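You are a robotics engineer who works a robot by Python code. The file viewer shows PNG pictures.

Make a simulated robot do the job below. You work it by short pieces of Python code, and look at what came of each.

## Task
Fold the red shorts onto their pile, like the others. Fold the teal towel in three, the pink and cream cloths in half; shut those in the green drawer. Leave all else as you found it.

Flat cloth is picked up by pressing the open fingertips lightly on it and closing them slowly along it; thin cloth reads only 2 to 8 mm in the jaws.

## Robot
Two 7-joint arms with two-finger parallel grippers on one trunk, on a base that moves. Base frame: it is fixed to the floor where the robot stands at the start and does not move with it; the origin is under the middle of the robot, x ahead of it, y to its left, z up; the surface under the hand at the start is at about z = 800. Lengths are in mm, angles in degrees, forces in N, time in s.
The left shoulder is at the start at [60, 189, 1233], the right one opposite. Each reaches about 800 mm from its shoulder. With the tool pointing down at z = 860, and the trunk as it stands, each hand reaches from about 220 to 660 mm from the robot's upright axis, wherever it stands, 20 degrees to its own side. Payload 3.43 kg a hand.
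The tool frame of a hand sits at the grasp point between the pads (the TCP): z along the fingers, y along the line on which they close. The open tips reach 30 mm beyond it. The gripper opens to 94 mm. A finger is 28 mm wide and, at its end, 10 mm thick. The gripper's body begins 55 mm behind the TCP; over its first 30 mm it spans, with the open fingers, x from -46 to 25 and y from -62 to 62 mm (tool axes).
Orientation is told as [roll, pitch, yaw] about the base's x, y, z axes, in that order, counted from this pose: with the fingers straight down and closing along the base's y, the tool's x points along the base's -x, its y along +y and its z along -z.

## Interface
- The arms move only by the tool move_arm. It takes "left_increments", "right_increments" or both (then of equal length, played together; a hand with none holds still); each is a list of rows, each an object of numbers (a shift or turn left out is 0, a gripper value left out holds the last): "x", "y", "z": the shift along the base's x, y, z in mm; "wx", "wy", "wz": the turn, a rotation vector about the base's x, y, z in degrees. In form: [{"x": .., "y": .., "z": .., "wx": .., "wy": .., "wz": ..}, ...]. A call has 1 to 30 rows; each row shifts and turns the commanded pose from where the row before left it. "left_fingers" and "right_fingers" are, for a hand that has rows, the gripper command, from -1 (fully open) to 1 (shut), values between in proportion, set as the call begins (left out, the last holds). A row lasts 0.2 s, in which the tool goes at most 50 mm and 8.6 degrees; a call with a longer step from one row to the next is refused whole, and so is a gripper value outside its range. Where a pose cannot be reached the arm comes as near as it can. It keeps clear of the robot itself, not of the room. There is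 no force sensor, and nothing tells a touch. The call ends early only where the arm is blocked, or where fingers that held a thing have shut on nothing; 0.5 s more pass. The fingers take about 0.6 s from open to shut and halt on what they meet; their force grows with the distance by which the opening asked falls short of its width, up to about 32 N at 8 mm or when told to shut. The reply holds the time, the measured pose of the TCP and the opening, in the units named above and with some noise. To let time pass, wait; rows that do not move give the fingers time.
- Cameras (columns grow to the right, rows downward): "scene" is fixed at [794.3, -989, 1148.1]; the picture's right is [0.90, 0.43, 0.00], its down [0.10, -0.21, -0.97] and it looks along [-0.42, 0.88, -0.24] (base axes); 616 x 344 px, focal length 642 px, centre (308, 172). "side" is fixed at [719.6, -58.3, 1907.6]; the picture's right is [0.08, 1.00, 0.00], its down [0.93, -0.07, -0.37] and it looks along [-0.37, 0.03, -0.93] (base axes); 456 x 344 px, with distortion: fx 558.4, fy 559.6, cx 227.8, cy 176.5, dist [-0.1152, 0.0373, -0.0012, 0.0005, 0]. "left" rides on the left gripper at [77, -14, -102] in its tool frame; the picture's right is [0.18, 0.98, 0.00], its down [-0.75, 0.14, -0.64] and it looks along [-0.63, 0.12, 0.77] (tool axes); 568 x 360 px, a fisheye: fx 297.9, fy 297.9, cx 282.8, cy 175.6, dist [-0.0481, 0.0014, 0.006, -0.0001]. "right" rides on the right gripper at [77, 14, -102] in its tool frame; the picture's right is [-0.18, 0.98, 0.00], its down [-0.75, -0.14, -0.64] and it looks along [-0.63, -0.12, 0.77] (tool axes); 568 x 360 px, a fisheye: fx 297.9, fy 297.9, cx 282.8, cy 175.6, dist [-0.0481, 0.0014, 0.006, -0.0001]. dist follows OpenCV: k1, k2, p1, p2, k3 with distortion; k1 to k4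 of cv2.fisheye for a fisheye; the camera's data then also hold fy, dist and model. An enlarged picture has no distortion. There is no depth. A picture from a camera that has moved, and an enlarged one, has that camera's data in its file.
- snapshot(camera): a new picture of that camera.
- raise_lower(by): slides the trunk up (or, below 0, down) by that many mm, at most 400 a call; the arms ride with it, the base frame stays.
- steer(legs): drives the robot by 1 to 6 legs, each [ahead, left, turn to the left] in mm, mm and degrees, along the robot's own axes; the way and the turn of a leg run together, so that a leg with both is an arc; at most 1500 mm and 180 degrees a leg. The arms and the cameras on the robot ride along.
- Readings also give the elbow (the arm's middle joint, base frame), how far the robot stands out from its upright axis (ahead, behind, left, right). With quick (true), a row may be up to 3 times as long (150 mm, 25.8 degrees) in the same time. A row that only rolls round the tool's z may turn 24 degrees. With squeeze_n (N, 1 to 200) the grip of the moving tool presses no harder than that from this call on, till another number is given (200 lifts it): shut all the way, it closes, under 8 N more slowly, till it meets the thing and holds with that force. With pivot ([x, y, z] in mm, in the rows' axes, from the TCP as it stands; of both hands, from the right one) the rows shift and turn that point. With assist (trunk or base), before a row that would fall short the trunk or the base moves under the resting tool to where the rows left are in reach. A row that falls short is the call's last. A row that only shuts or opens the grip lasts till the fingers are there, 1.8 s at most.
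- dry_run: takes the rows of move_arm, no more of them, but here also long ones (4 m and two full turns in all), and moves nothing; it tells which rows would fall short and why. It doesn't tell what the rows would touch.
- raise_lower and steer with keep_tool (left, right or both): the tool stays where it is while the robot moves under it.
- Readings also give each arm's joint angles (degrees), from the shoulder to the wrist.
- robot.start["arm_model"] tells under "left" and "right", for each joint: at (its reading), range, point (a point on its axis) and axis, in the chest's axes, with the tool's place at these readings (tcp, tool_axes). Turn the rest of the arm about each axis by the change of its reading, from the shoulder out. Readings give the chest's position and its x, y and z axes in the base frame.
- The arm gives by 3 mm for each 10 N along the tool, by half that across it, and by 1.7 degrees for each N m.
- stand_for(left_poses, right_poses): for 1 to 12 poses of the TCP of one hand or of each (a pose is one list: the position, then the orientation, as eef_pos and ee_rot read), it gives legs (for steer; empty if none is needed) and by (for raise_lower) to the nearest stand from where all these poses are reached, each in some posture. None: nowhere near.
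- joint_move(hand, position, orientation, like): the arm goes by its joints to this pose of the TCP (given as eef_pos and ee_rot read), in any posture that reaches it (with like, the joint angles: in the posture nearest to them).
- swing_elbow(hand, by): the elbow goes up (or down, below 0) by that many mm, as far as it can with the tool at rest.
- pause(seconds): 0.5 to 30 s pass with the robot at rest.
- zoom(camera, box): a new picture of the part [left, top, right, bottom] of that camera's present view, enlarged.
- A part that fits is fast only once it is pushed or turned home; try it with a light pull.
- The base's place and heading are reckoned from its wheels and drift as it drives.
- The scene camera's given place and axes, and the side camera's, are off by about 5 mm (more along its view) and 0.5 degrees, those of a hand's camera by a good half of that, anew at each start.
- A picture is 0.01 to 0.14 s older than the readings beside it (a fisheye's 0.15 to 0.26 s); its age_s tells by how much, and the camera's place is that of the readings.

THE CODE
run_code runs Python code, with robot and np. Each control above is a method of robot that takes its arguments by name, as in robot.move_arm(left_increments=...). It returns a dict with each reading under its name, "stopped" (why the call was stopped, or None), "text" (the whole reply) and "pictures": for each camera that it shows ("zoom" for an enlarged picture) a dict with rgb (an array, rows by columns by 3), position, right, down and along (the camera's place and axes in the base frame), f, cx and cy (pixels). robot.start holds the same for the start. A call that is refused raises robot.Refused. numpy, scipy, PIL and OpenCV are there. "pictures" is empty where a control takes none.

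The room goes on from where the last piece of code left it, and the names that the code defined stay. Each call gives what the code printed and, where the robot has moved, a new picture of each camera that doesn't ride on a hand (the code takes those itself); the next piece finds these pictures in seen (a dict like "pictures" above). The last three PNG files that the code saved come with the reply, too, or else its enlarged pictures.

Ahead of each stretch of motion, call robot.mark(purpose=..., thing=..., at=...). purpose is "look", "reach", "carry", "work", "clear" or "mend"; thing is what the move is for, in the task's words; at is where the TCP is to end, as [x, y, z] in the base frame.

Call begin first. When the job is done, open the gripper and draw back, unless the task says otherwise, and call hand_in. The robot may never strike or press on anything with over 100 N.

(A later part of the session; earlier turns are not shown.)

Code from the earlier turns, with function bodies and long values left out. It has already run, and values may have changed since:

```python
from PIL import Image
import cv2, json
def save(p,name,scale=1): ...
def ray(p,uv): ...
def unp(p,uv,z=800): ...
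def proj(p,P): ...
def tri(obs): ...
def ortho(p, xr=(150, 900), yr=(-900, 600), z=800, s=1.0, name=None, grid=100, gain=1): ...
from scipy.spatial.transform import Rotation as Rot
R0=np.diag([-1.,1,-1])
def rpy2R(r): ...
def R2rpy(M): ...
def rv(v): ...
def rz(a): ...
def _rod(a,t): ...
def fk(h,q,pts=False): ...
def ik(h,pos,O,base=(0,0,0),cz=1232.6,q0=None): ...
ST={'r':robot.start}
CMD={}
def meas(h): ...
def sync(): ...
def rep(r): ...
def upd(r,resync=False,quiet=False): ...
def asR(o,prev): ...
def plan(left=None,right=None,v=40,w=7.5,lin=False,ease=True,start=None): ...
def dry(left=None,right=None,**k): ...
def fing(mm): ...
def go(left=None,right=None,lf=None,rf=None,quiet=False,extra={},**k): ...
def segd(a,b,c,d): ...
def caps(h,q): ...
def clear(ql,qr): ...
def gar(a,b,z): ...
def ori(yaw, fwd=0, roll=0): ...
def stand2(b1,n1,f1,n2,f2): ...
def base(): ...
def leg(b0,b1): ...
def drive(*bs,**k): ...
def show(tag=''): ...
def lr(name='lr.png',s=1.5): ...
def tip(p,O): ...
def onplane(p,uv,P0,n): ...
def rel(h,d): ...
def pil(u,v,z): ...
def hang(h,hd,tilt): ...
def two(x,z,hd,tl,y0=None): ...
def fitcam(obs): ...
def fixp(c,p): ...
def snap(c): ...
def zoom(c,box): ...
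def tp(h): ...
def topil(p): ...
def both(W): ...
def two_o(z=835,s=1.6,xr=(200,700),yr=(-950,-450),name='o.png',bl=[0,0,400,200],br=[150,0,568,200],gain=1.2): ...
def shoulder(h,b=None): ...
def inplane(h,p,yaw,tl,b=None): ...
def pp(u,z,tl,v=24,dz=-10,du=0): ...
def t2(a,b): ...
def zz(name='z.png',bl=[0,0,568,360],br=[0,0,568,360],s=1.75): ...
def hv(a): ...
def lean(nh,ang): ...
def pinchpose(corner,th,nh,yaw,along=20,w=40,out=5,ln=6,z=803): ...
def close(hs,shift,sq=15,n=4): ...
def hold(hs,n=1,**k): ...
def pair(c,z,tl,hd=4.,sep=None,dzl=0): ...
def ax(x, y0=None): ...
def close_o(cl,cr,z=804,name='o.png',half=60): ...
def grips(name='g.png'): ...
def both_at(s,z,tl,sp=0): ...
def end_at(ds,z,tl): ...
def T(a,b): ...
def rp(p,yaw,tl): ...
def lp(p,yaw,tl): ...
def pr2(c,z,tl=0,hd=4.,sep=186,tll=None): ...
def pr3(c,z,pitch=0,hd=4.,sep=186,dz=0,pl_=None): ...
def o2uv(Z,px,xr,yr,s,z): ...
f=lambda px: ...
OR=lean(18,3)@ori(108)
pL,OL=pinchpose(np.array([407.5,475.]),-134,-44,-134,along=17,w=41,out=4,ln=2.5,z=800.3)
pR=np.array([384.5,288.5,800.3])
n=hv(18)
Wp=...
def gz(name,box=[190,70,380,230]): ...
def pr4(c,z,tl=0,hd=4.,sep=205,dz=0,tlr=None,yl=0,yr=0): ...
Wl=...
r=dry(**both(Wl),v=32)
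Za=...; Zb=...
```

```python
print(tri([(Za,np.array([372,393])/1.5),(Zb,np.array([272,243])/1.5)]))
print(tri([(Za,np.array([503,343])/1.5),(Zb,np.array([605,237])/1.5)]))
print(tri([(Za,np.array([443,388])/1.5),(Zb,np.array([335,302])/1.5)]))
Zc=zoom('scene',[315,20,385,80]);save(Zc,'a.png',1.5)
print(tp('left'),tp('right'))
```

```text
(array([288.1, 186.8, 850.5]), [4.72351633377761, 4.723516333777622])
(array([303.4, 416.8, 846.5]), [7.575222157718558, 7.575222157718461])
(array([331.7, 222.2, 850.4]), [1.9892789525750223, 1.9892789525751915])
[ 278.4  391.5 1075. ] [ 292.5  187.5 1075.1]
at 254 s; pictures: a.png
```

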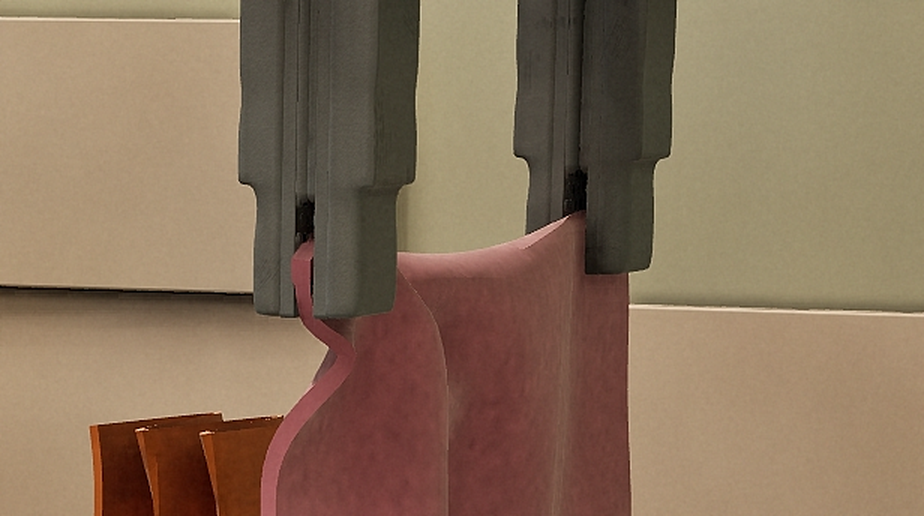

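```python
Wl=[pr4((296,288),1024,0,sep=211,tlr=1),pr4((365,288),990,2,sep=213,tlr=5),pr4((428,290),942,5,sep=213,tlr=9),pr4((460,292),916,6,sep=213,tlr=11)]
r=dry(**both(Wl),v=28)
if 'every row' in r['text']:
    robot.mark(purpose='work',thing='pink cloth',at=[float(x) for x in Wl[-1][1][0]])
    go(**both(Wl),v=28)
    Za=zoom('scene',[310,100,490,220]);save(Za,'a.png',1.5)
    two_o(z=804,s=2,xr=(270,520),yr=(130,460),name='o.png',bl=[0,0,508,300],br=[60,0,568,300])
```

```text
10 rows: every row is in reach
t 256.9 stop None base [-116.7, 119.3, 6.6] cz 1236.2
  left [449.5, 396.9, 945.2] [5.6, 0.3, -86.2] open 4.8 q [2.4, 64.9, 4.2, 68.5, 0.4, 36.6, -95.4]
  right [462.1, 183.0, 944.9] [-9.8, -4.1, 94.0] open 3.1 q [-19.5, 68.3, -1.2, 70.8, 0.2, 31.4, -67.8]
at 257 s; pictures: scene, side, a.png, o.png
```

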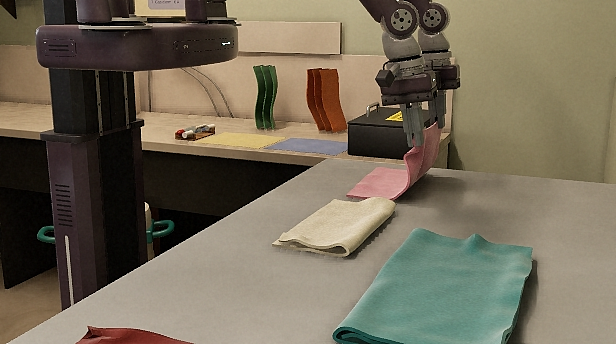

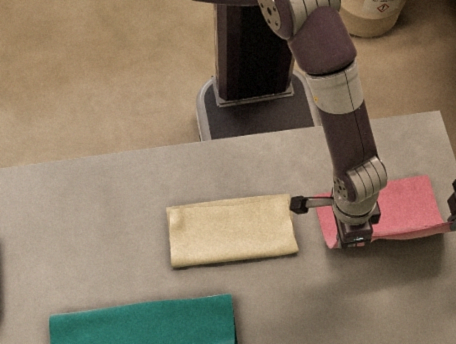

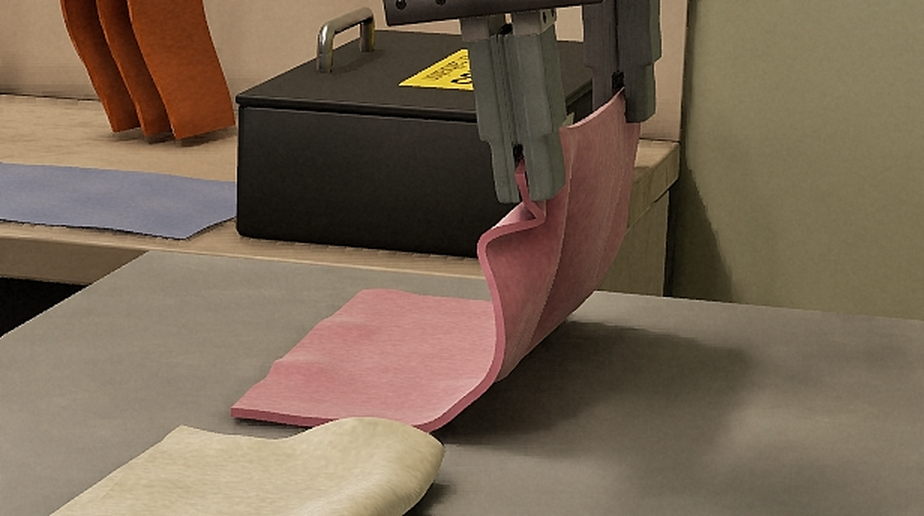

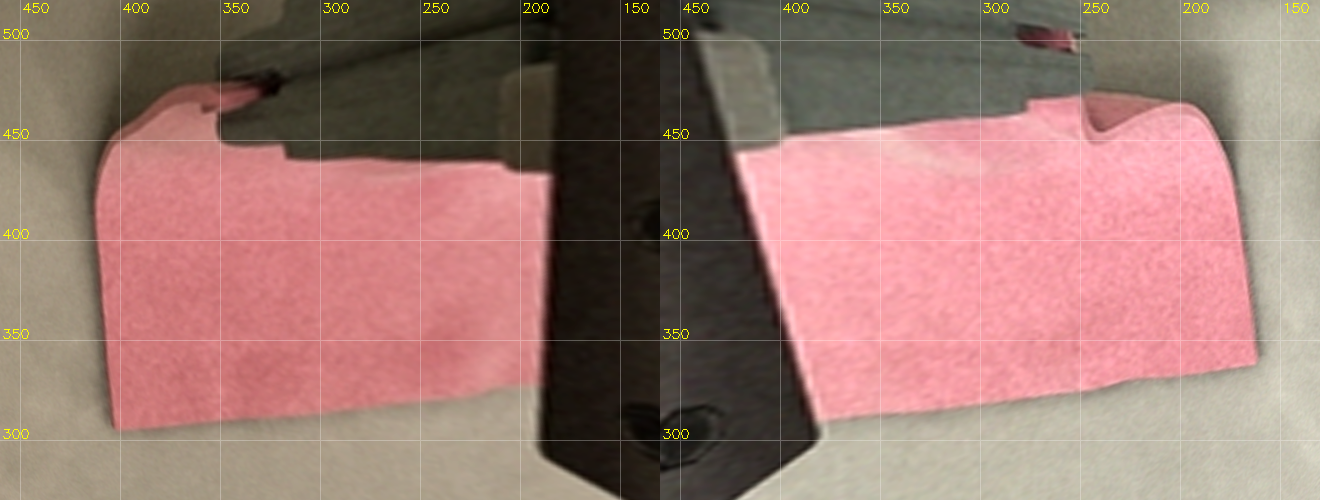

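```python
Wl=[pr4((446,292),876,5,hd=5,sep=212,tlr=8),pr4((405,289),842,2,hd=5.5,sep=212,tlr=4),pr4((346,283.5),822,0,hd=6,sep=212,tlr=0)]
r=dry(**both(Wl),v=24)
if 'every row' in r['text']:
    robot.mark(purpose='work',thing='pink cloth',at=[float(x) for x in Wl[-1][1][0]])
    go(**both(Wl),v=24)
    Za=zoom('scene',[320,140,450,220]);save(Za,'a.png',1.5)
    close_o([340,400],[360,170],z=804,name='o.png',half=60)
    gz('c.png',[130,20,440,250])
```

```text
8 rows: every row is in reach
t 259.1 stop None base [-116.7, 119.3, 6.6] cz 1236.1
  left [334.8, 387.9, 851.9] [-0.1, -0.1, -83.9] open 4.8 q [3.5, 62.5, 16.7, 83.1, 0.1, 17.6, -94.0]
  right [357.2, 177.7, 852.0] [0.0, 0.2, 96.0] open 3.1 q [-24.8, 70.8, 6.7, 77.4, -0.5, 24.9, -64.3]
at 259 s; pictures: scene, side, a.png, o.png, c.png
```

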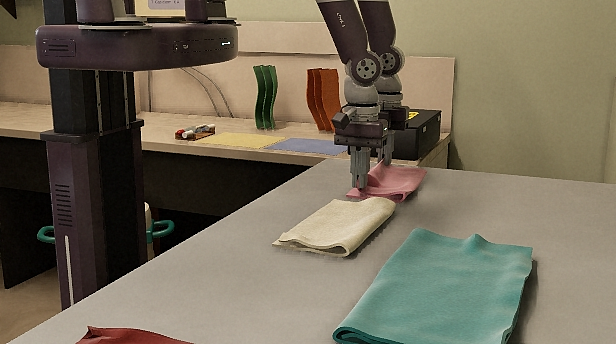

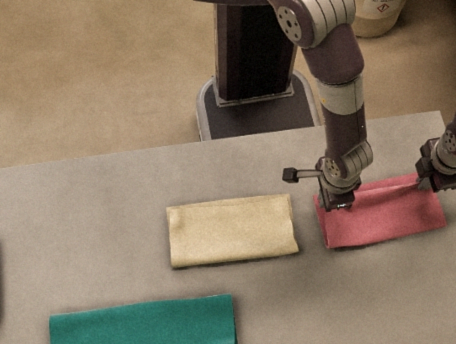

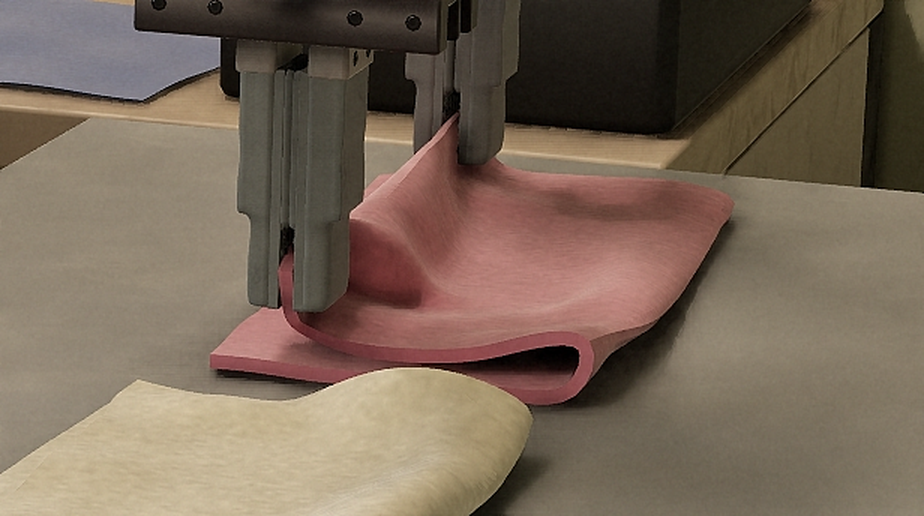

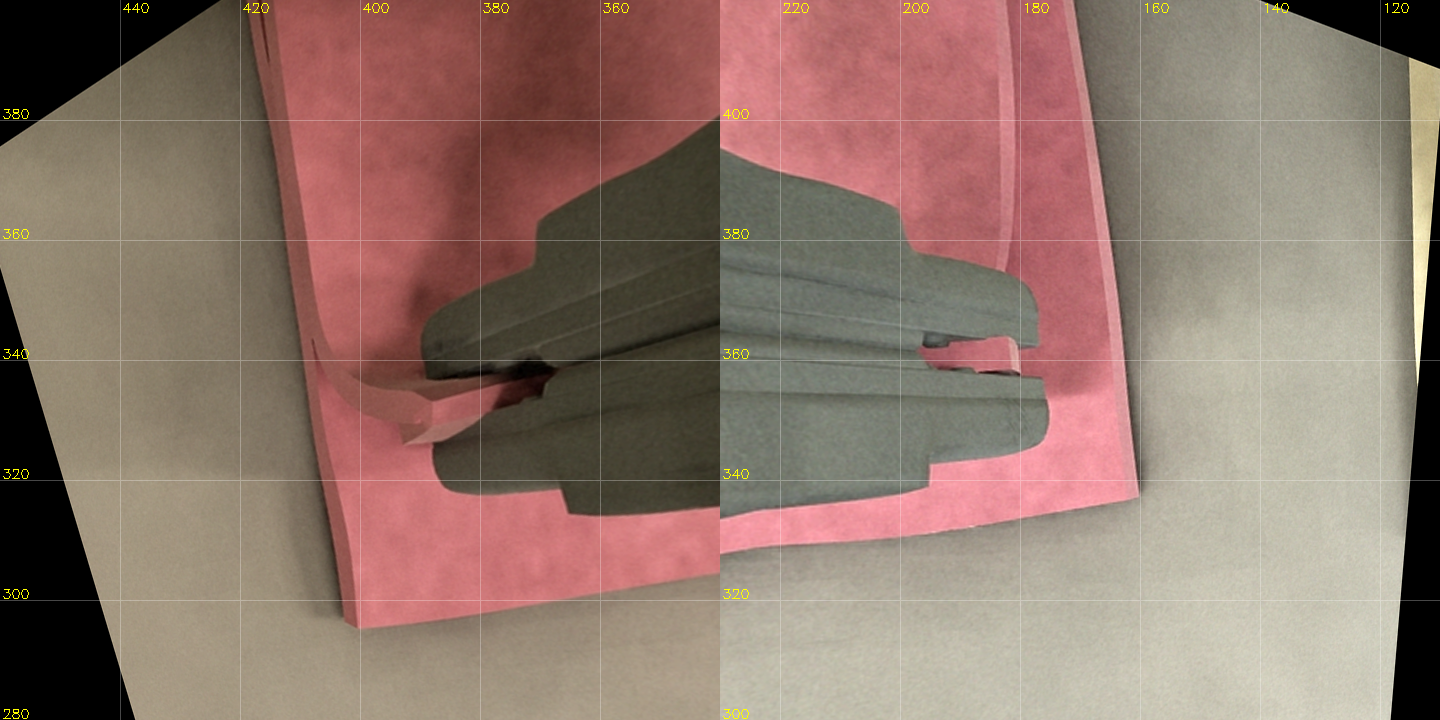

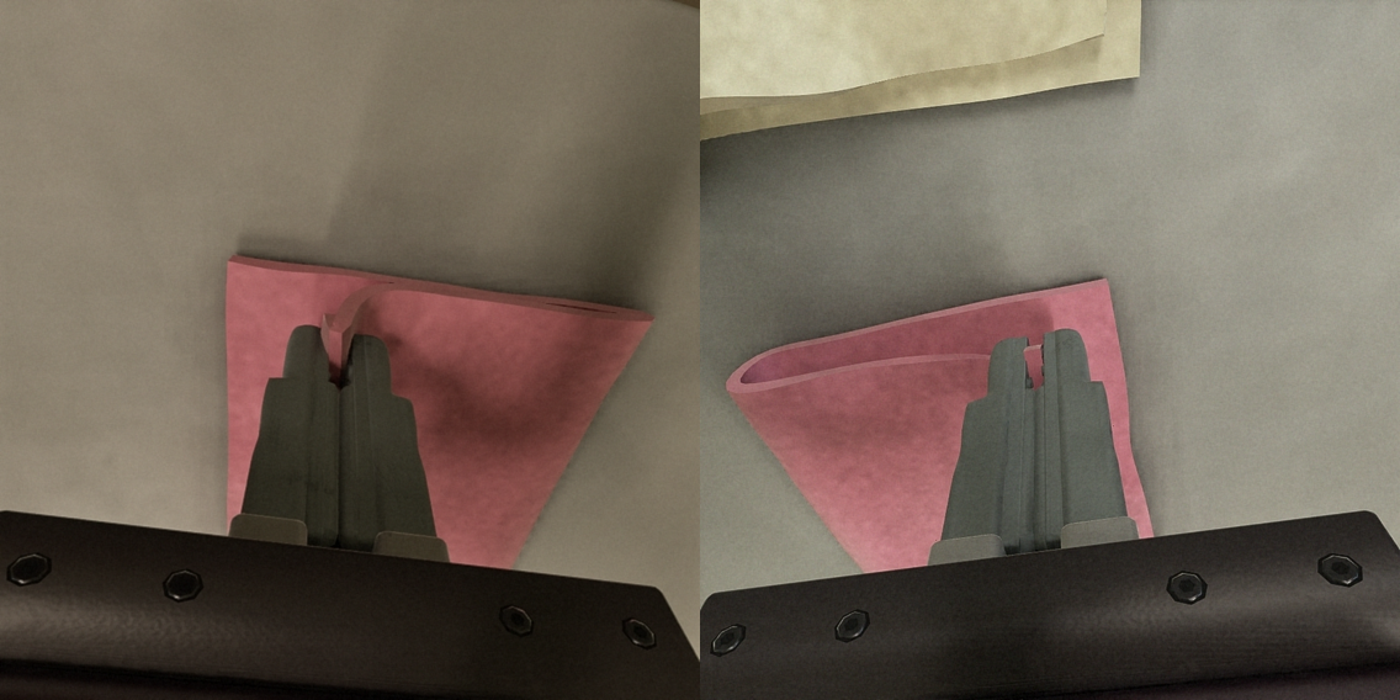

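```python
d=-hv(9)
robot.mark(purpose='clear',thing='pink cloth',at=[310.,170.,920.])
go(left=[rel('left',9*d+[0,0,0]),rel('left',20*d+[0,0,3])],right=[rel('right',7*d+[0,0,0]),rel('right',18*d+[0,0,3])],lf=36,rf=36,v=7,ease=False,quiet=True)
go(left=[rel('left',18*d+[0,0,18]),rel('left',30*d+[0,0,62])],right=[rel('right',18*d+[0,0,18]),rel('right',30*d+[0,0,62])],v=22)
Za=zoom('scene',[320,140,450,220]);save(Za,'a.png',1.5)
two_o(z=808,s=2.4,xr=(270,500),yr=(130,440),name='o.png',bl=[60,0,568,300],br=[0,0,508,300])
Zb=zoom('side',[296,150,456,270]);save(Zb,'b.png',1.5)
```

```text
t 262.2 stop None base [-116.7, 119.3, 6.6] cz 1236.1
  left [286.6, 380.4, 916.6] [-0.1, -0.1, -83.9] open 35.8 q [3.7, 45.9, 20.8, 99.8, 0.1, 13.4, -94.2]
  right [309.6, 170.2, 917.7] [0.0, 0.2, 96.0] open 36.1 q [-27.3, 54.2, 10.8, 94.4, -0.5, 20.6, -61.7]
at 262 s; pictures: scene, side, a.png, o.png, b.png
```

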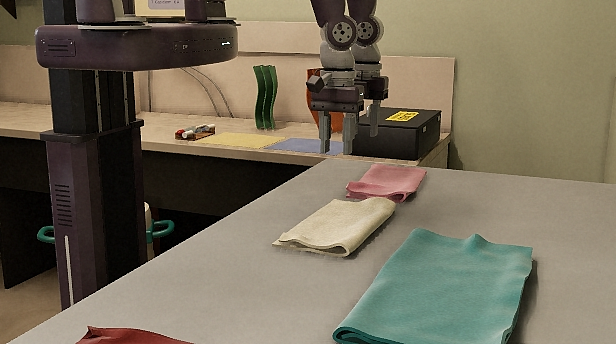

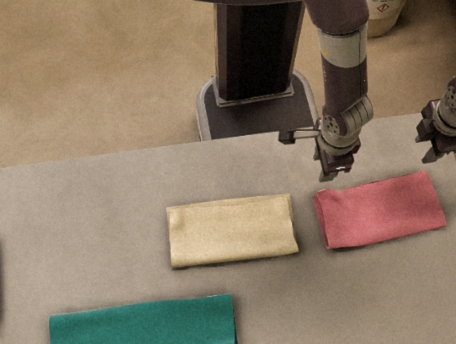

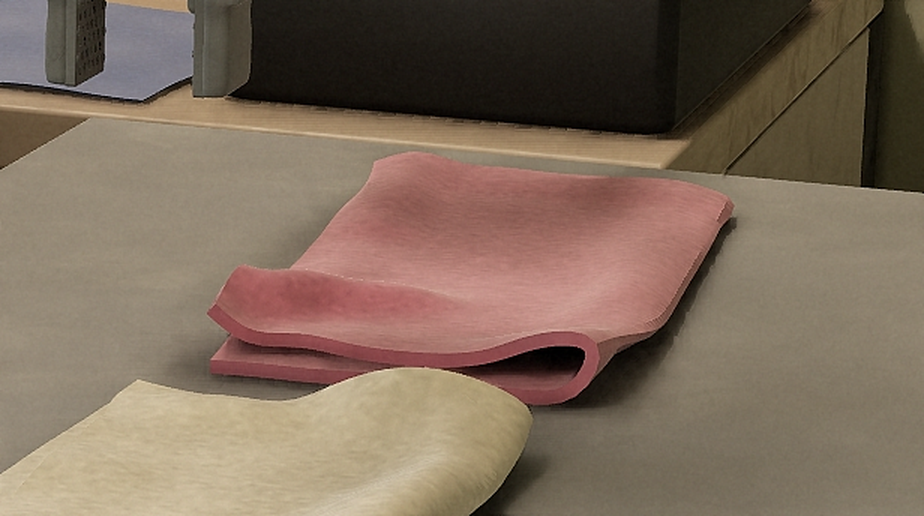

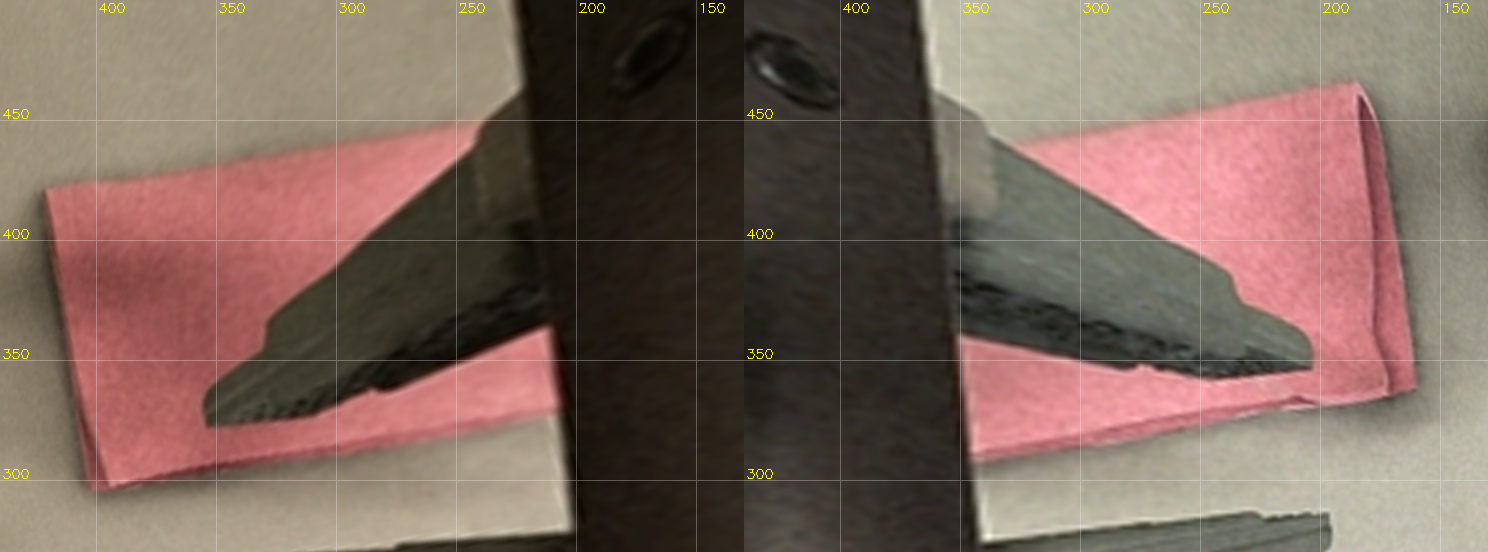

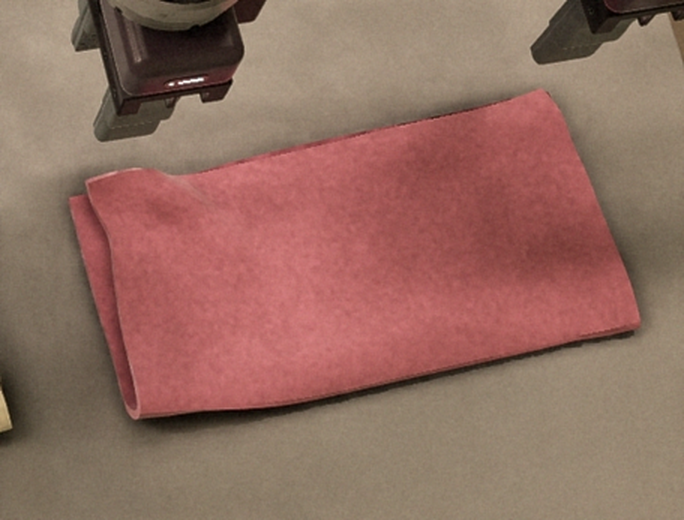

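```python
def eul(O): return [float(x) for x in Rot.from_matrix(O@R0.T).as_euler('xyz',degrees=True)]
print(eul(CMD['left'][1]), ST.keys() if hasattr(ST,'keys') else None)
def hO(t,hd=3.8,s=-1): return rz(hd)@rv([0,-t,0])@ori(90*s)
for t in (35,45,60):
    O=hO(t)
    ps=[[float(v) for v in np.array([140,40,697])-k*hv(3.8)]+eul(O) for k in (0,130,260)]
    r=robot.stand_for(left_poses=ps);print(t,r['text'][:300])
    for bx in (-350,-420,-480):
        for cz in (1235,1100):
            print('  ',bx,cz,[ (np.round(ik('left',np.array(q[:3]),O,np.array([bx,-150,3.8]),cz)[0]).astype(int).tolist(),round(float(ik('left',np.array(q[:3]),O,np.array([bx,-150,3.8]),cz)[1]),1)) for q in (ps[0],ps[2])])
```

```text
[0.0, 0.0, -84.00000000000006] dict_keys(['r'])
35 legs: [[-150.0, -225.0, 0.0]]
by: 0.0
   -350 1235 [([-6, 91, 25, 65, 6, -35, -90], 0.0), ([-28, 88, 58, 76, 16, -73, -71], 0.0)]
   -350 1100 [([-6, 60, 33, 88, 5, -36, -90], 0.0), ([-28, 54, 70, 102, 16, -78, -70], 0.0)]
   -420 1235 [([-5, 100, 11, 54, 9, -21, -94], 0.0), ([-16, 85, 49, 78, 10, -66, -81], 0.0)]
   -420 1100 [([-5, 69, 22, 79, 8, -24, -93], 0.0), ([-16, 51, 60, 102, 10, -68, -81], 0.0)]
   -480 1235 [([-5, 120, -11, 39, 54, -4, -140], 0.0), ([-12, 85, 42, 76, 8, -57, -85], 0.0)]
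   -480 1100 [([-5, 80, 8, 70, 14, -12, -99], 0.0), ([-12, 52, 51, 100, 8, -58, -84], 0.0)]
45 legs: [[-225.0, -225.0, 0.0]]
by: 0.0
   -350 1235 [([-6, 94, 27, 62, 6, -48, -90], 0.0), ([-44, 94, 58, 69, 30, -79, -62], 0.0)]
   -350 1100 [([-6, 62, 38, 86, 6, -51, -89], 0.0), ([-43, 64, 68, 99, 29, -88, -57], 0.0)]
   -420 1235 [([-6, 102, 15, 53, 7, -34, -92], 0.0), ([-19, 92, 49, 73, 14, -78, -79], 0.0)]
   -420 1100 [([-6, 69, 27, 78, 6, -39, -91], 0.0), ([-19, 57, 65, 97, 14, -82, -78], 0.0)]
   -480 1235 [([-5, 116, -1, 38, 12, -18, -98], 0.0), ([-14, 90, 43, 72, 10, -69, -84], 0.0)]
   -480 1100 [([-5, 77, 17, 68, 8, -27, -94], 0.0), ([-14, 56, 56, 96, 10, -72, -83], 0.0)]
60 legs: [[-225.0, -150.0, 0.0]]
by: -100.0
   -350 1235 [([-7, 103, 27, 55, 7, -65, -89], 0.0), ([-115, 103, 63, 49, -90, 53, 133], 12.0)]
   -350 1100 [([-7, 68, 44, 80, 6, -71, -89], 0.0), ([-115, 60, 93, 68, -94, 53, 139], 12.3)]
   -420 1235 [([-6, 110, 15, 46, 7, -52, -91], 0.0), ([-27, 105, 44, 66, 23, -92, -75], 0.0)]
   -420 1100 [([-6, 73, 33, 73, 6, -59, -90], 0.0), ([-27, 69, 65, 89, 24, -99, -72], 0.0)]
   -480 1235 [([-6, 126, -2, 30, 9, -34, -95], 0.0), ([-17, 101, 41, 64, 15, -85, -82], 0.0)]
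   -480 1100 [([-6, 81, 23, 65, 7, -48, -92], 0.0), ([-17, 65, 61, 86, 15, -91, -81], 0.0)]
at 262 s; pictures: scene, side
```

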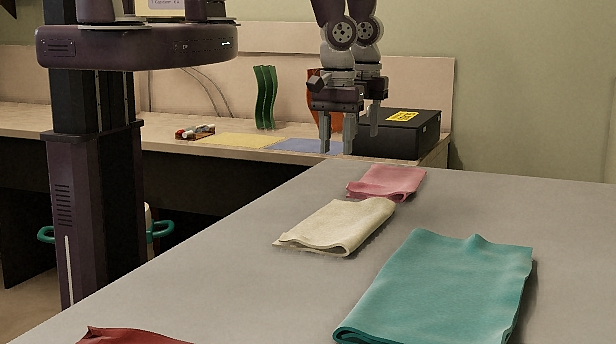

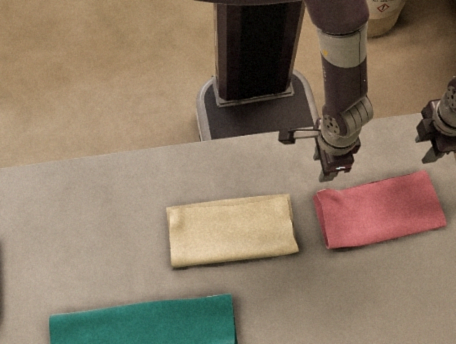

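```python
ps=snap('side')
ortho(ps,xr=(-900,200),yr=(-900,800),z=0,s=0.6,name='a.png',grid=100,gain=1.2)
Zl=zoom('left',[0,0,300,360]);save(Zl,'b.png',1.4)
Zr=zoom('right',[268,0,568,360]);save(Zr,'c.png',1.4)
```

```text
at 262 s; pictures: a.png, b.png, c.png
```

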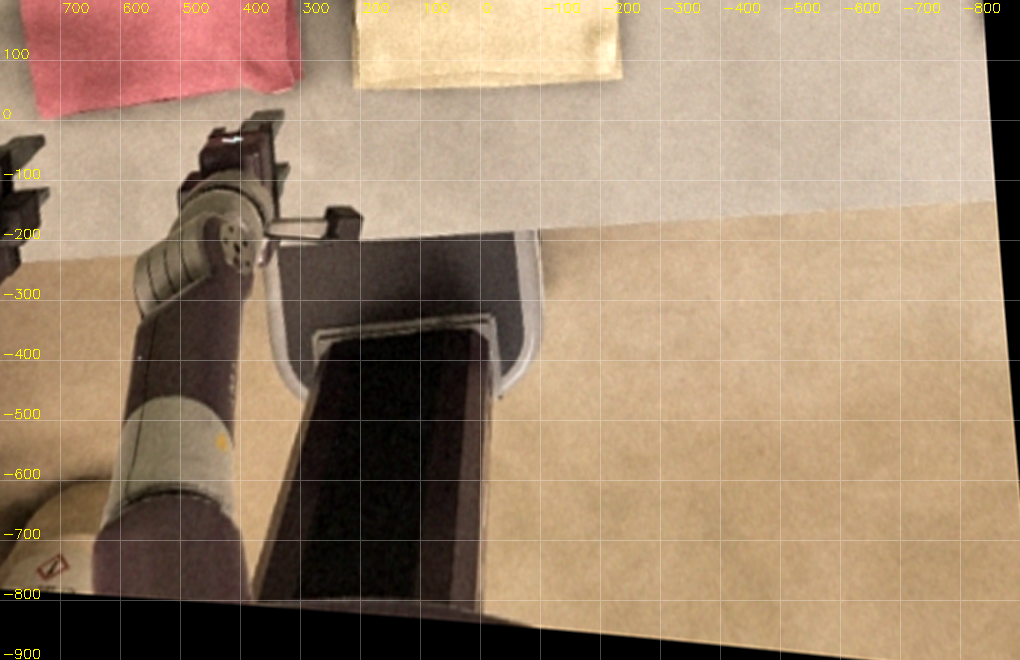

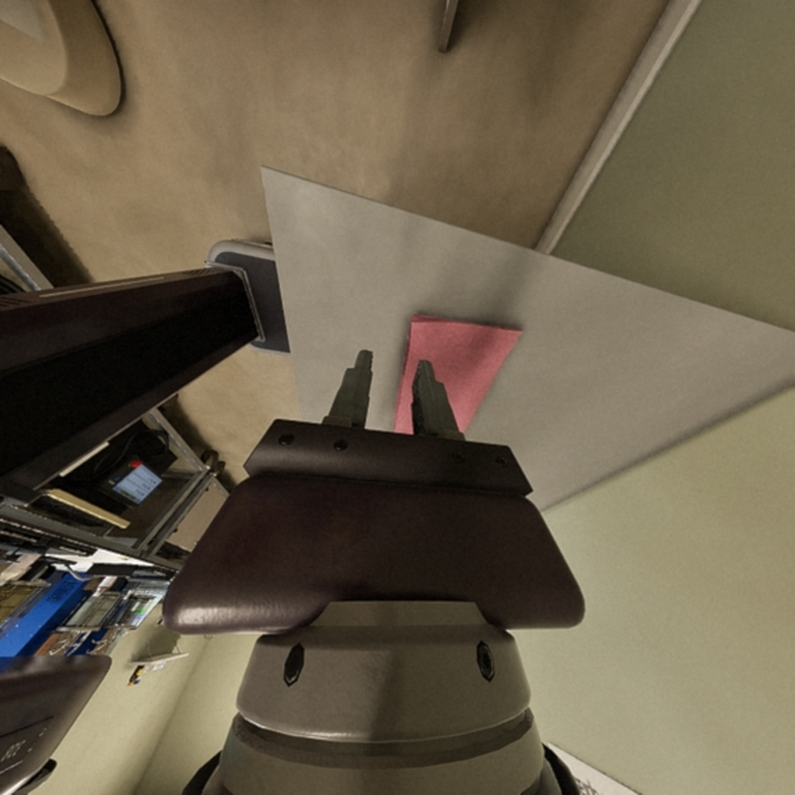

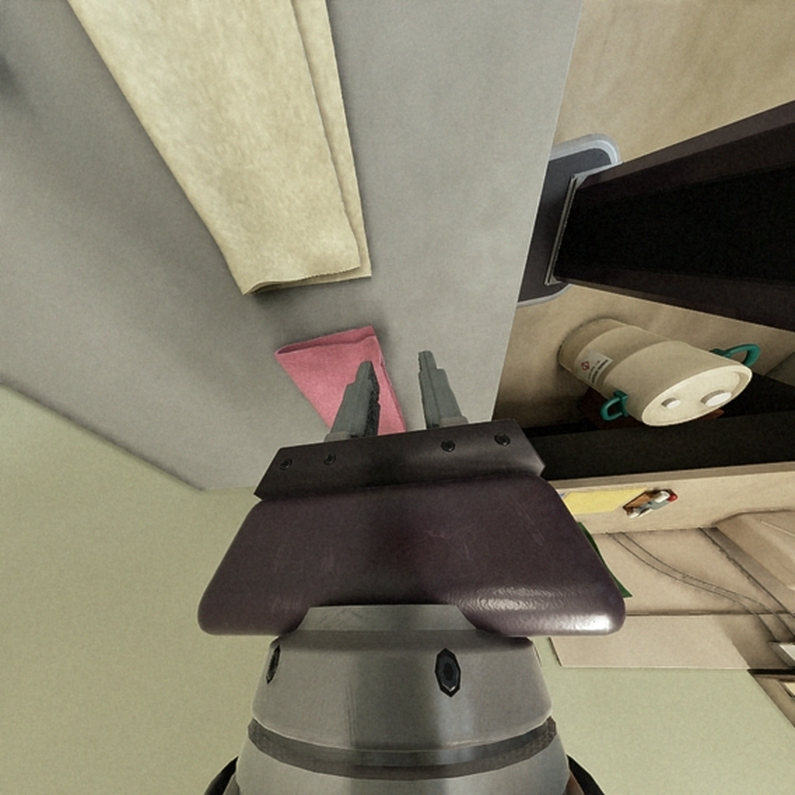

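```python
robot.mark(purpose='reach',thing='green drawer',at=[140.,40.,697.])
drive((-365,-165,3.8))
Zl=zoom('left',[140,0,568,330]);save(Zl,'b.png',1.6)
Zr=zoom('right',[0,0,428,330]);save(Zr,'c.png',1.6)
print(Zl['position'],Zr['position'])
```

```text
legs [[-273.1, -260.7, -2.8]]
t 265.0 stop None base [-355.5, -162.9, 4.1] cz 1236.3
  left [59.4, 79.9, 917.0] [-0.1, 0.0, -86.4] open 35.8 q [3.8, 45.9, 20.8, 99.8, 0.1, 13.5, -94.3]
  right [72.9, -131.9, 917.7] [0.0, 0.2, 93.5] open 36.1 q [-27.4, 54.2, 10.9, 94.5, -0.6, 20.5, -61.6]
[  39.2  155.6 1019.2] [  62.6 -209.5 1019.7]
at 265 s; pictures: scene, side, b.png, c.png
```

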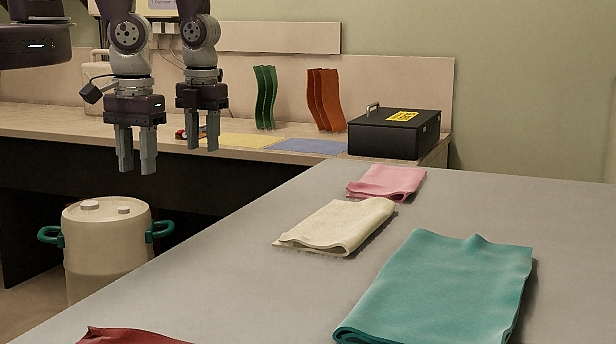

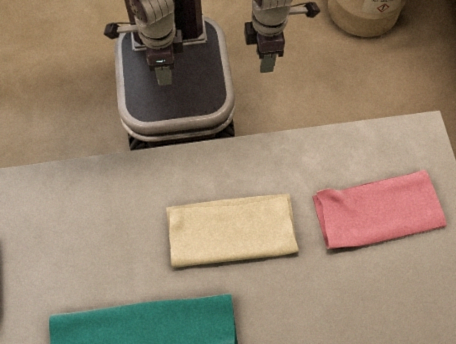

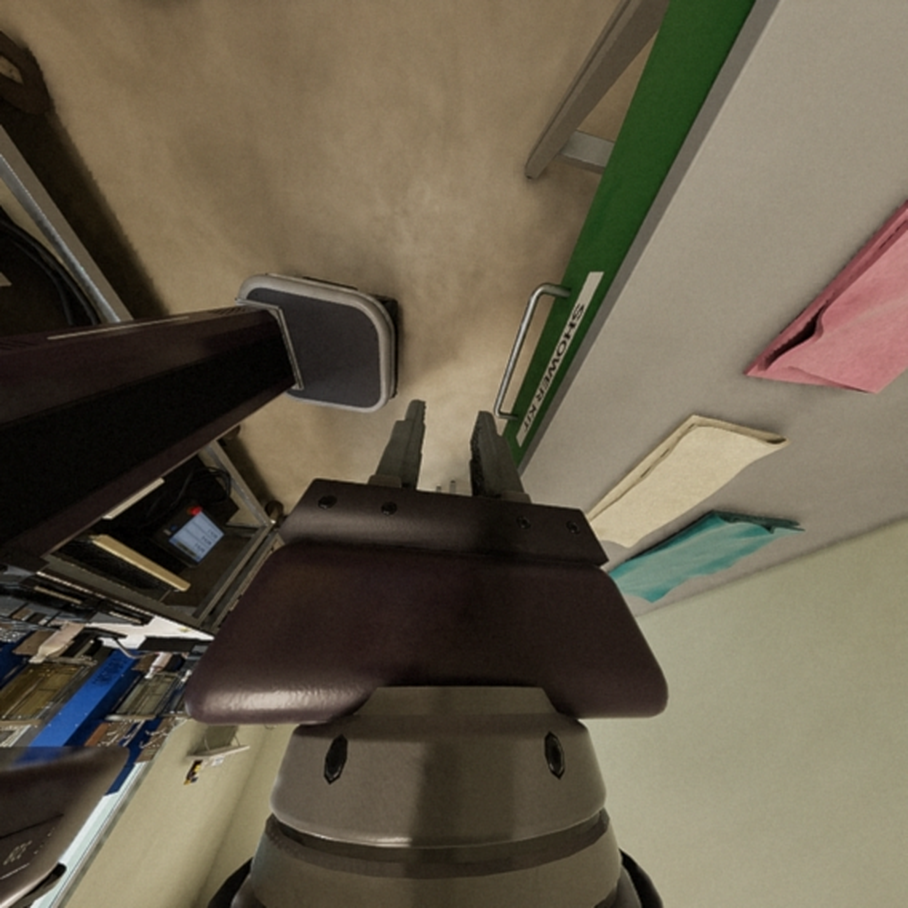

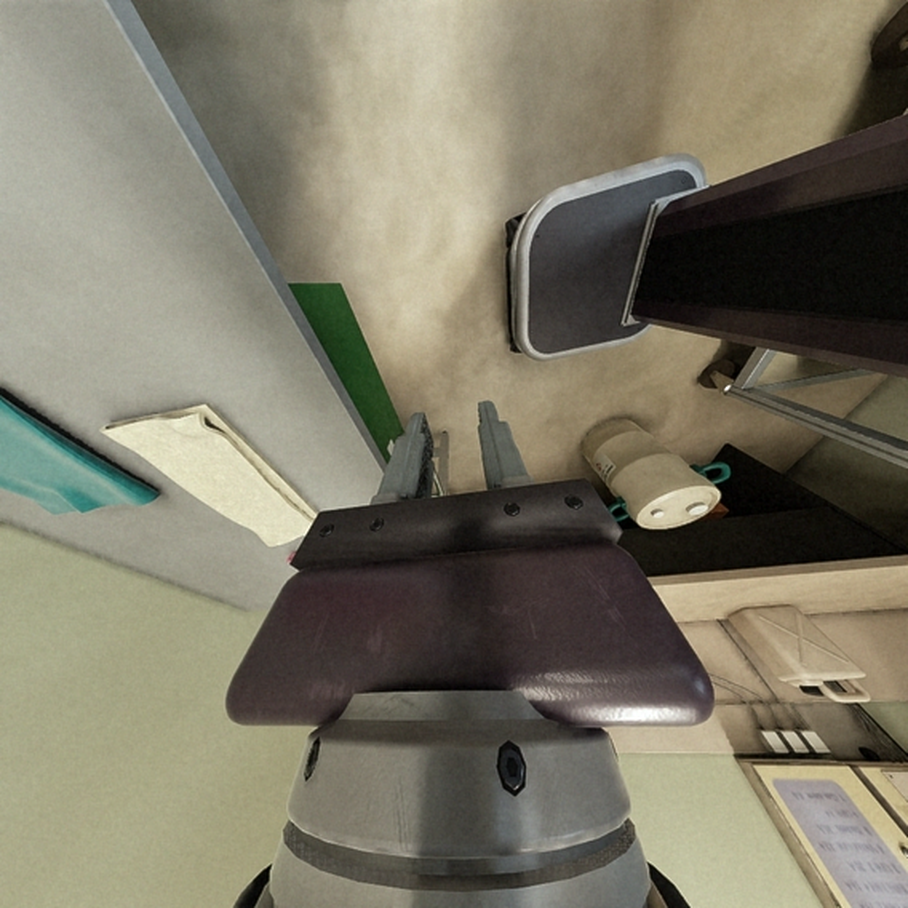

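```python
def sub(Z,box,sc=1.6):
    pts=np.array([[box[0],box[1]],[box[2],box[3]],[box[0],box[3]],[box[2],box[1]]])/sc
    P=np.array([np.array(Z['position'])+ray(Z,u)*400 for u in pts]);return P
sl=snap('left');sr=snap('right')
def box_for(s,P,m=4):
    uv=proj(s,P);return [float(uv[:,0].min()-m),float(uv[:,1].min()-m),float(uv[:,0].max()+m),float(uv[:,1].max()+m)]
print(ray(Zl,np.array([300,200.])))
Hl=zoom('left',box_for(sl,sub(Zl,[470,255,630,460])));save(Hl,'b.png',1.6)
Hr=zoom('right',box_for(sr,sub(Zr,[330,370,480,510])));save(Hr,'c.png',1.6)
```

```text
[[ 0.1 -0.1 -1. ]]
Traceback (most recent call last):
  File "code127", line 9, in <module>
    Hl=zoom('left',box_for(sl,sub(Zl,[470,255,630,460])));save(Hl,'b.png',1.6)
  File "code44", line 18, in zoom
    def zoom(c,box): return fixp(c,robot.zoom(camera=c,box=box)['pictures']['zoom'])
                                   ~~~~~~~~~~^^^^^^^^^^^^^^^^^^
Refused: -47.074135270319914 is not a number from 0 to 360
at 265 s; pictures: none, as the robot has not moved
```

```python
def sub(Z,box,sc=1.6):
    pts=np.array([[box[0],box[1]],[box[2],box[3]],[box[0],box[3]],[box[2],box[1]]])/sc
    return np.array(Z['position'])+ray(Z,pts)*400
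bl_=box_for(sl,sub(Zl,[470,255,630,460]));br_=box_for(sr,sub(Zr,[330,370,480,510]));print(bl_,br_)
```

```text
[296.26650394449086, -47.074135270319914, 488.6588851106676, 187.88203578688143] [126.10290652502559, 60.36935055283364, 322.1598530081556, 255.8125009902215]
at 265 s; pictures: none, as the robot has not moved
```

```python
Hl=zoom('left',[300,0,480,180]);save(Hl,'b.png',1.6)
Hr=zoom('right',[200,90,330,220]);save(Hr,'c.png',1.6)
```

```text
at 265 s; pictures: b.png, c.png
```

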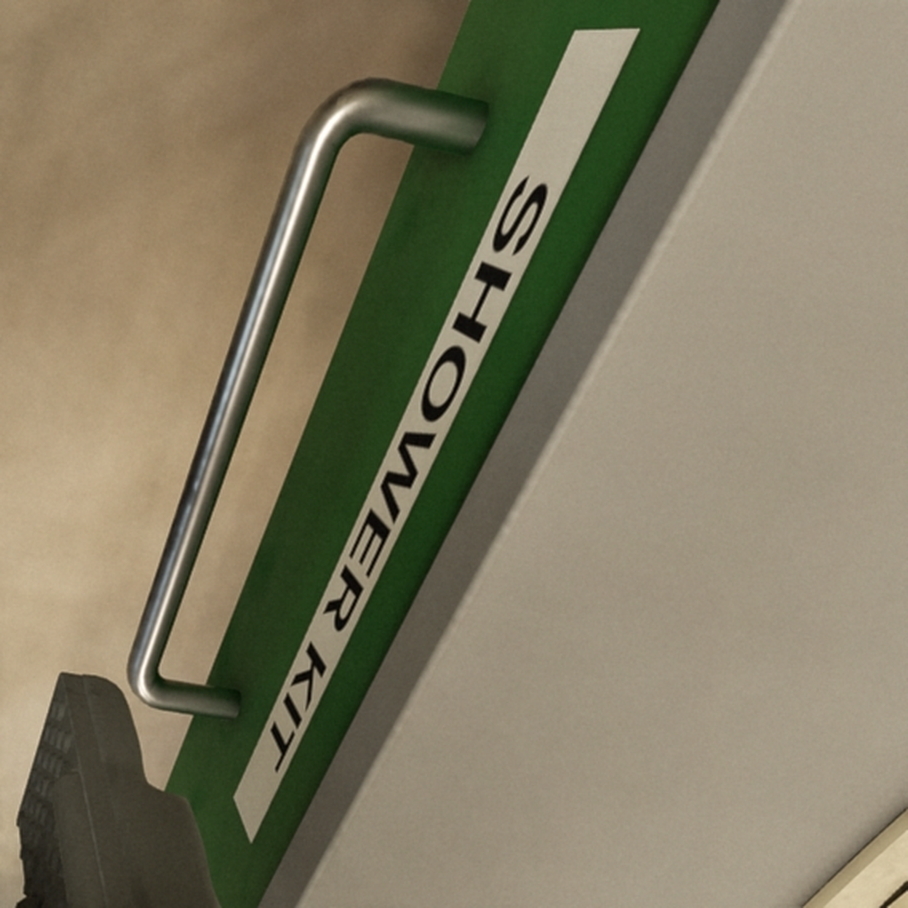

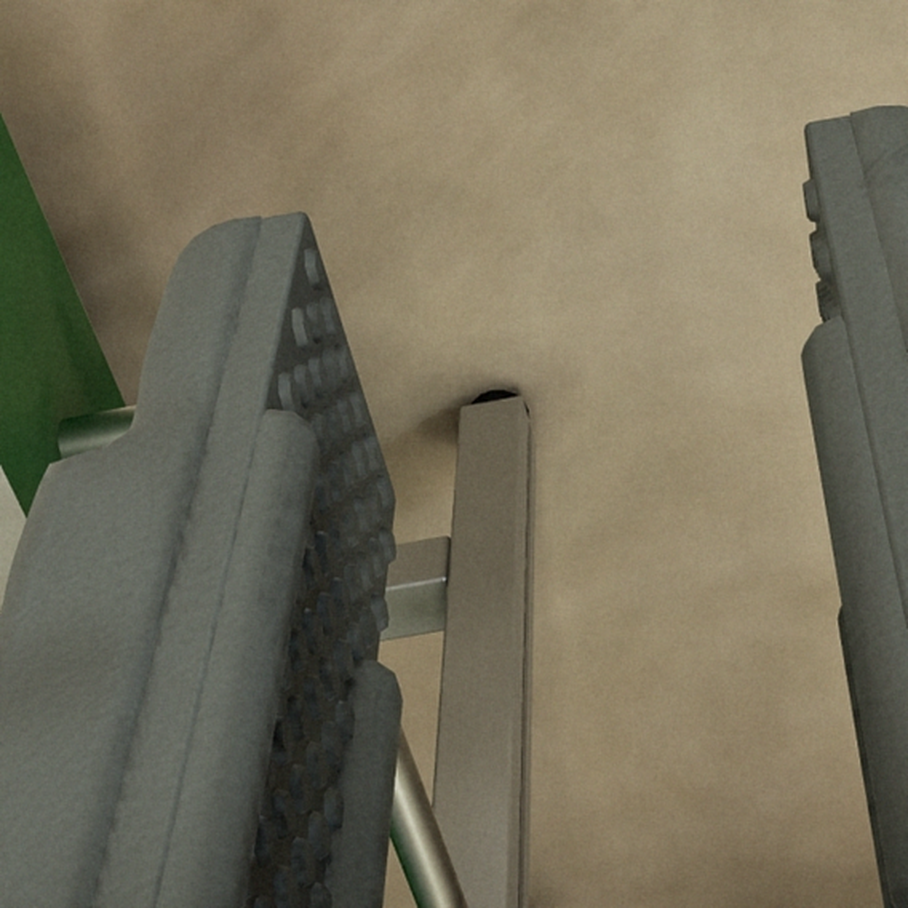

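```python
P,e=tri([(Hl,np.array([236,703])/1.6),(Hr,np.array([64,440])/1.6)]);print('post root',P,e)
zb=P[2]
for u in [(480,125),(345,108),(318,160),(235,395),(146,660),(142,690)]: print(u,np.round(unp(Hl,np.array(u)/1.6,zb),1))
print('bar sides',unp(Hl,np.array([214,395])/1.6,zb),unp(Hl,np.array([255,400])/1.6,zb))
print('bar by right',unp(Hr,np.array([415,820])/1.6,zb))
print('edge top',[np.round(unp(Hl,np.array(u)/1.6,800),1) for u in [(790,5),(550,430),(305,895)]])
n_=hv(3.8)
for nm,Zz,u in [('front bottom',Hl,(400,180)),('front bottom',Hl,(215,660)),('front top',Hl,(600,220)),('label',Hl,(575,30)),('label',Hl,(640,28)),('right end bottom',Zr,(341,283)),('right end top',Zr,(288,283)),('left',Zl,(668,2))]:
    print(nm,np.round(onplane(Zz,np.array(u)/1.6,P,n_),1))
```

```text
post root [192.3   1.1 697.2] [1.7684817675728186, 1.7684817675727693]
(480, 125) [178.3 174.9 697.2]
(345, 108) [142.5 169.5 697.2]
(318, 160) [141.  157.9 697.2]
(235, 395) [144.4  99.3 697.2]
(146, 660) [151.3   9.7 697.2]
(142, 690) [154.4  -2.1 697.2]
bar sides [138.2  97.7 697.2] [150.9  99.4 697.2]
bar by right [144.2 117.2 697.2]
edge top [array([174.7, 195.5, 800. ]), array([178. , 127.2, 800. ]), array([189.5,  -4. , 800. ])]
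front bottom [[181.7 159.8 652.6]]
front bottom [[192.4  -1.7 656.8]]
front top [[181.5 162.6 768.8]]
label [[179.4 194.3 720.1]]
label [[179.4 194.3 747.8]]
right end bottom [[ 207.1 -222.8  672.1]]
right end top [[ 207.2 -224.4  782.3]]
left [[167.9 367.  645. ]]
at 265 s; pictures: none, as the robot has not moved
```

```python
OH=hO(45);dH=OH[:,2];BAR=np.array([146.3,75,697.])
G=BAR-10*dH
Wp=[(G-np.array([62,4,-105]),hO(30)),(G-45*dH,OH)]
dry(left=Wp+[(G,OH),(G-280*hv(3.8),OH)])
robot.mark(purpose='reach',thing='green drawer',at=[float(x) for x in G])
go(left=Wp,lf=36)
Hl=zoom('left',[170,20,420,250]);
im=np.array(Hl['rgb']).astype('uint8').copy()
for y in (10,50,75,100,158):
    q=np.array([151.3-(y-9.7)*0.0695,y,697.]);u=proj(Hl,q[None])[0];cv2.circle(im,(int(u[0]),int(u[1])),3,(255,0,0),-1)
Image.fromarray(im).resize((900,900)).save('b.png')
```

```text
26 rows: every row is in reach
t 267.5 stop None base [-355.4, -162.9, 4.1] cz 1239.0
  left [107.8, 72.4, 735.8] [45.1, -0.1, -86.4] open 35.8 q [3.0, 90.8, 18.3, 83.7, -2.8, -58.0, -90.8]
  right [73.6, -131.3, 917.5] [0.0, 0.2, 93.5] open 36.1 q [-27.3, 51.7, 16.8, 90.5, -0.5, 21.0, -61.7]
at 267 s; pictures: scene, side, b.png
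```

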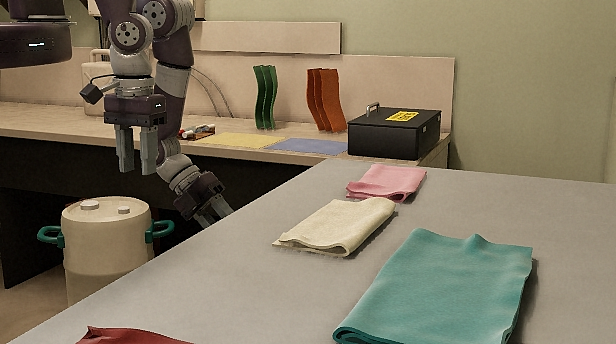

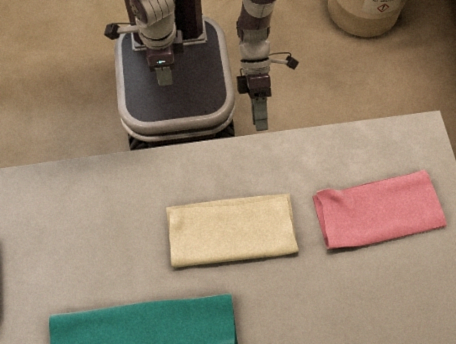

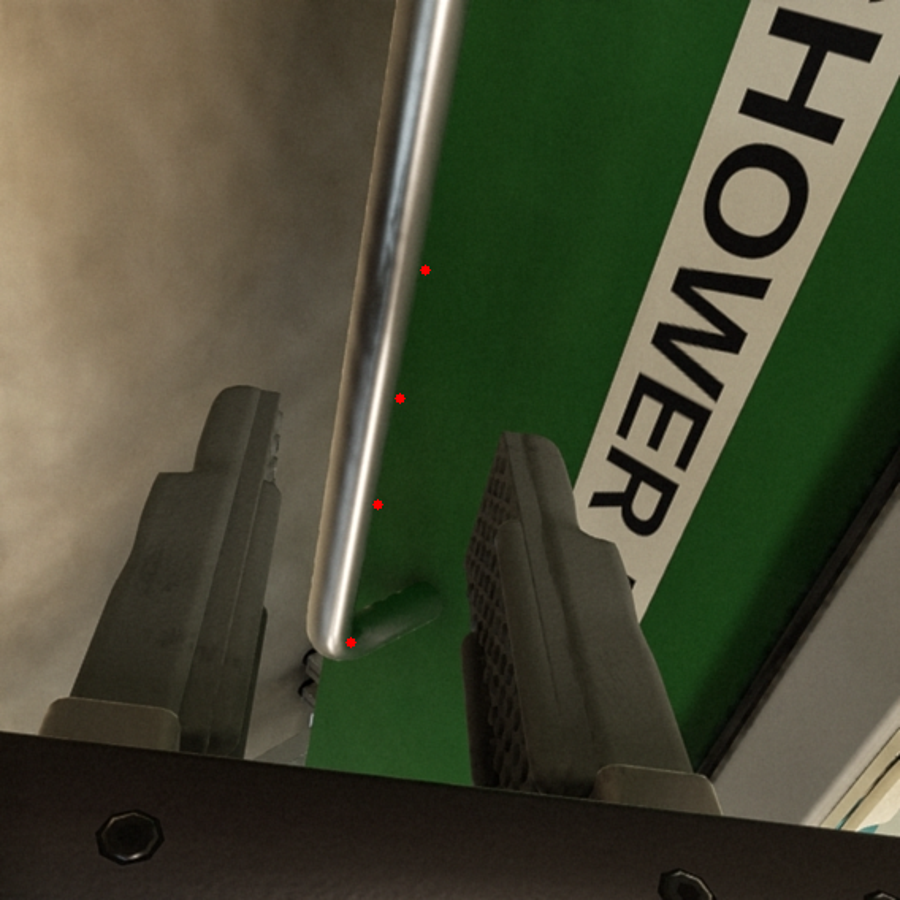

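```python
sc=900/Hl['rgb'].shape[0]
c0=np.array([39.2,155.6,1019.2]);a=np.array([141.,157.9,697.2]);b_=np.array([151.3,9.7,697.2]);m=np.array([144.4,99.3,697.2])
nn=np.cross(a-c0,b_-c0);nn/=np.linalg.norm(nn)
Q=[onplane(Hl,np.array(u)/sc,m,nn)[0] for u in [(430,2),(372,330),(334,610)]];print(np.round(Q,1))
print('post root',tri([(Hl,np.array([436,602])/sc),(Hr,np.array([64,440])/1.6)]))
```

```text
[[145.9 137.6 684.1]
 [149.9  82.9 683.4]
 [153.4  12.7 687.8]]
post root (array([194.2,   3.2, 692.2]), [2.1531688410984833, 2.153168841098498])
at 267 s; pictures: none, as the robot has not moved
```

```python
BAR=np.array([149.5,75,686.]);G=BAR-10*dH
robot.mark(purpose='reach',thing='green drawer',at=[float(x) for x in G])
go(left=[(G-30*dH,OH),(G,OH)],v=22,quiet=True);show('at bar')
hold(['left'],1,left_fingers=1,squeeze_n=200);show('closed')
Hl=zoom('left',[170,20,420,250]);save(Hl,'b.png',1.2)
op=ST['r']['left_opening'] if 'left_opening' in ST['r'] else None
print([k for k in ST['r'].keys()])
```

```text
at bar l: cmd [142.4  74.5 693.1] meas [142.4, 75.2, 693.0] rot [45.1, -0.1, -86.3] op 35.8 | r: cmd [  72.9 -131.9  917.7] meas [73.5, -131.4, 917.5] rot [0.0, 0.2, 93.5] op 36.1 |
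closed l: cmd [142.4  74.5 693.1] meas [145.2, 75.0, 694.8] rot [45.4, -0.5, -86.0] op 11.8 | r: cmd [  72.9 -131.9  917.7] meas [73.7, -131.5, 917.3] rot [0.0, 0.2, 93.5] op 36.1 |
['stopped', 'text', 'time', 'left_eef_pos', 'left_ee_rot', 'left_opening', 'left_joint angles', 'left_elbow', 'right_eef_pos', 'right_ee_rot', 'right_opening', 'right_joint angles', 'right_elbow', "left joints allow a turn about the tool's z of", 'trunk travel left (down, up)', 'robot x, y, heading', 'stands out', 'chest position', 'chest axes', 'pictures']
at 269 s; pictures: scene, side, b.png
```

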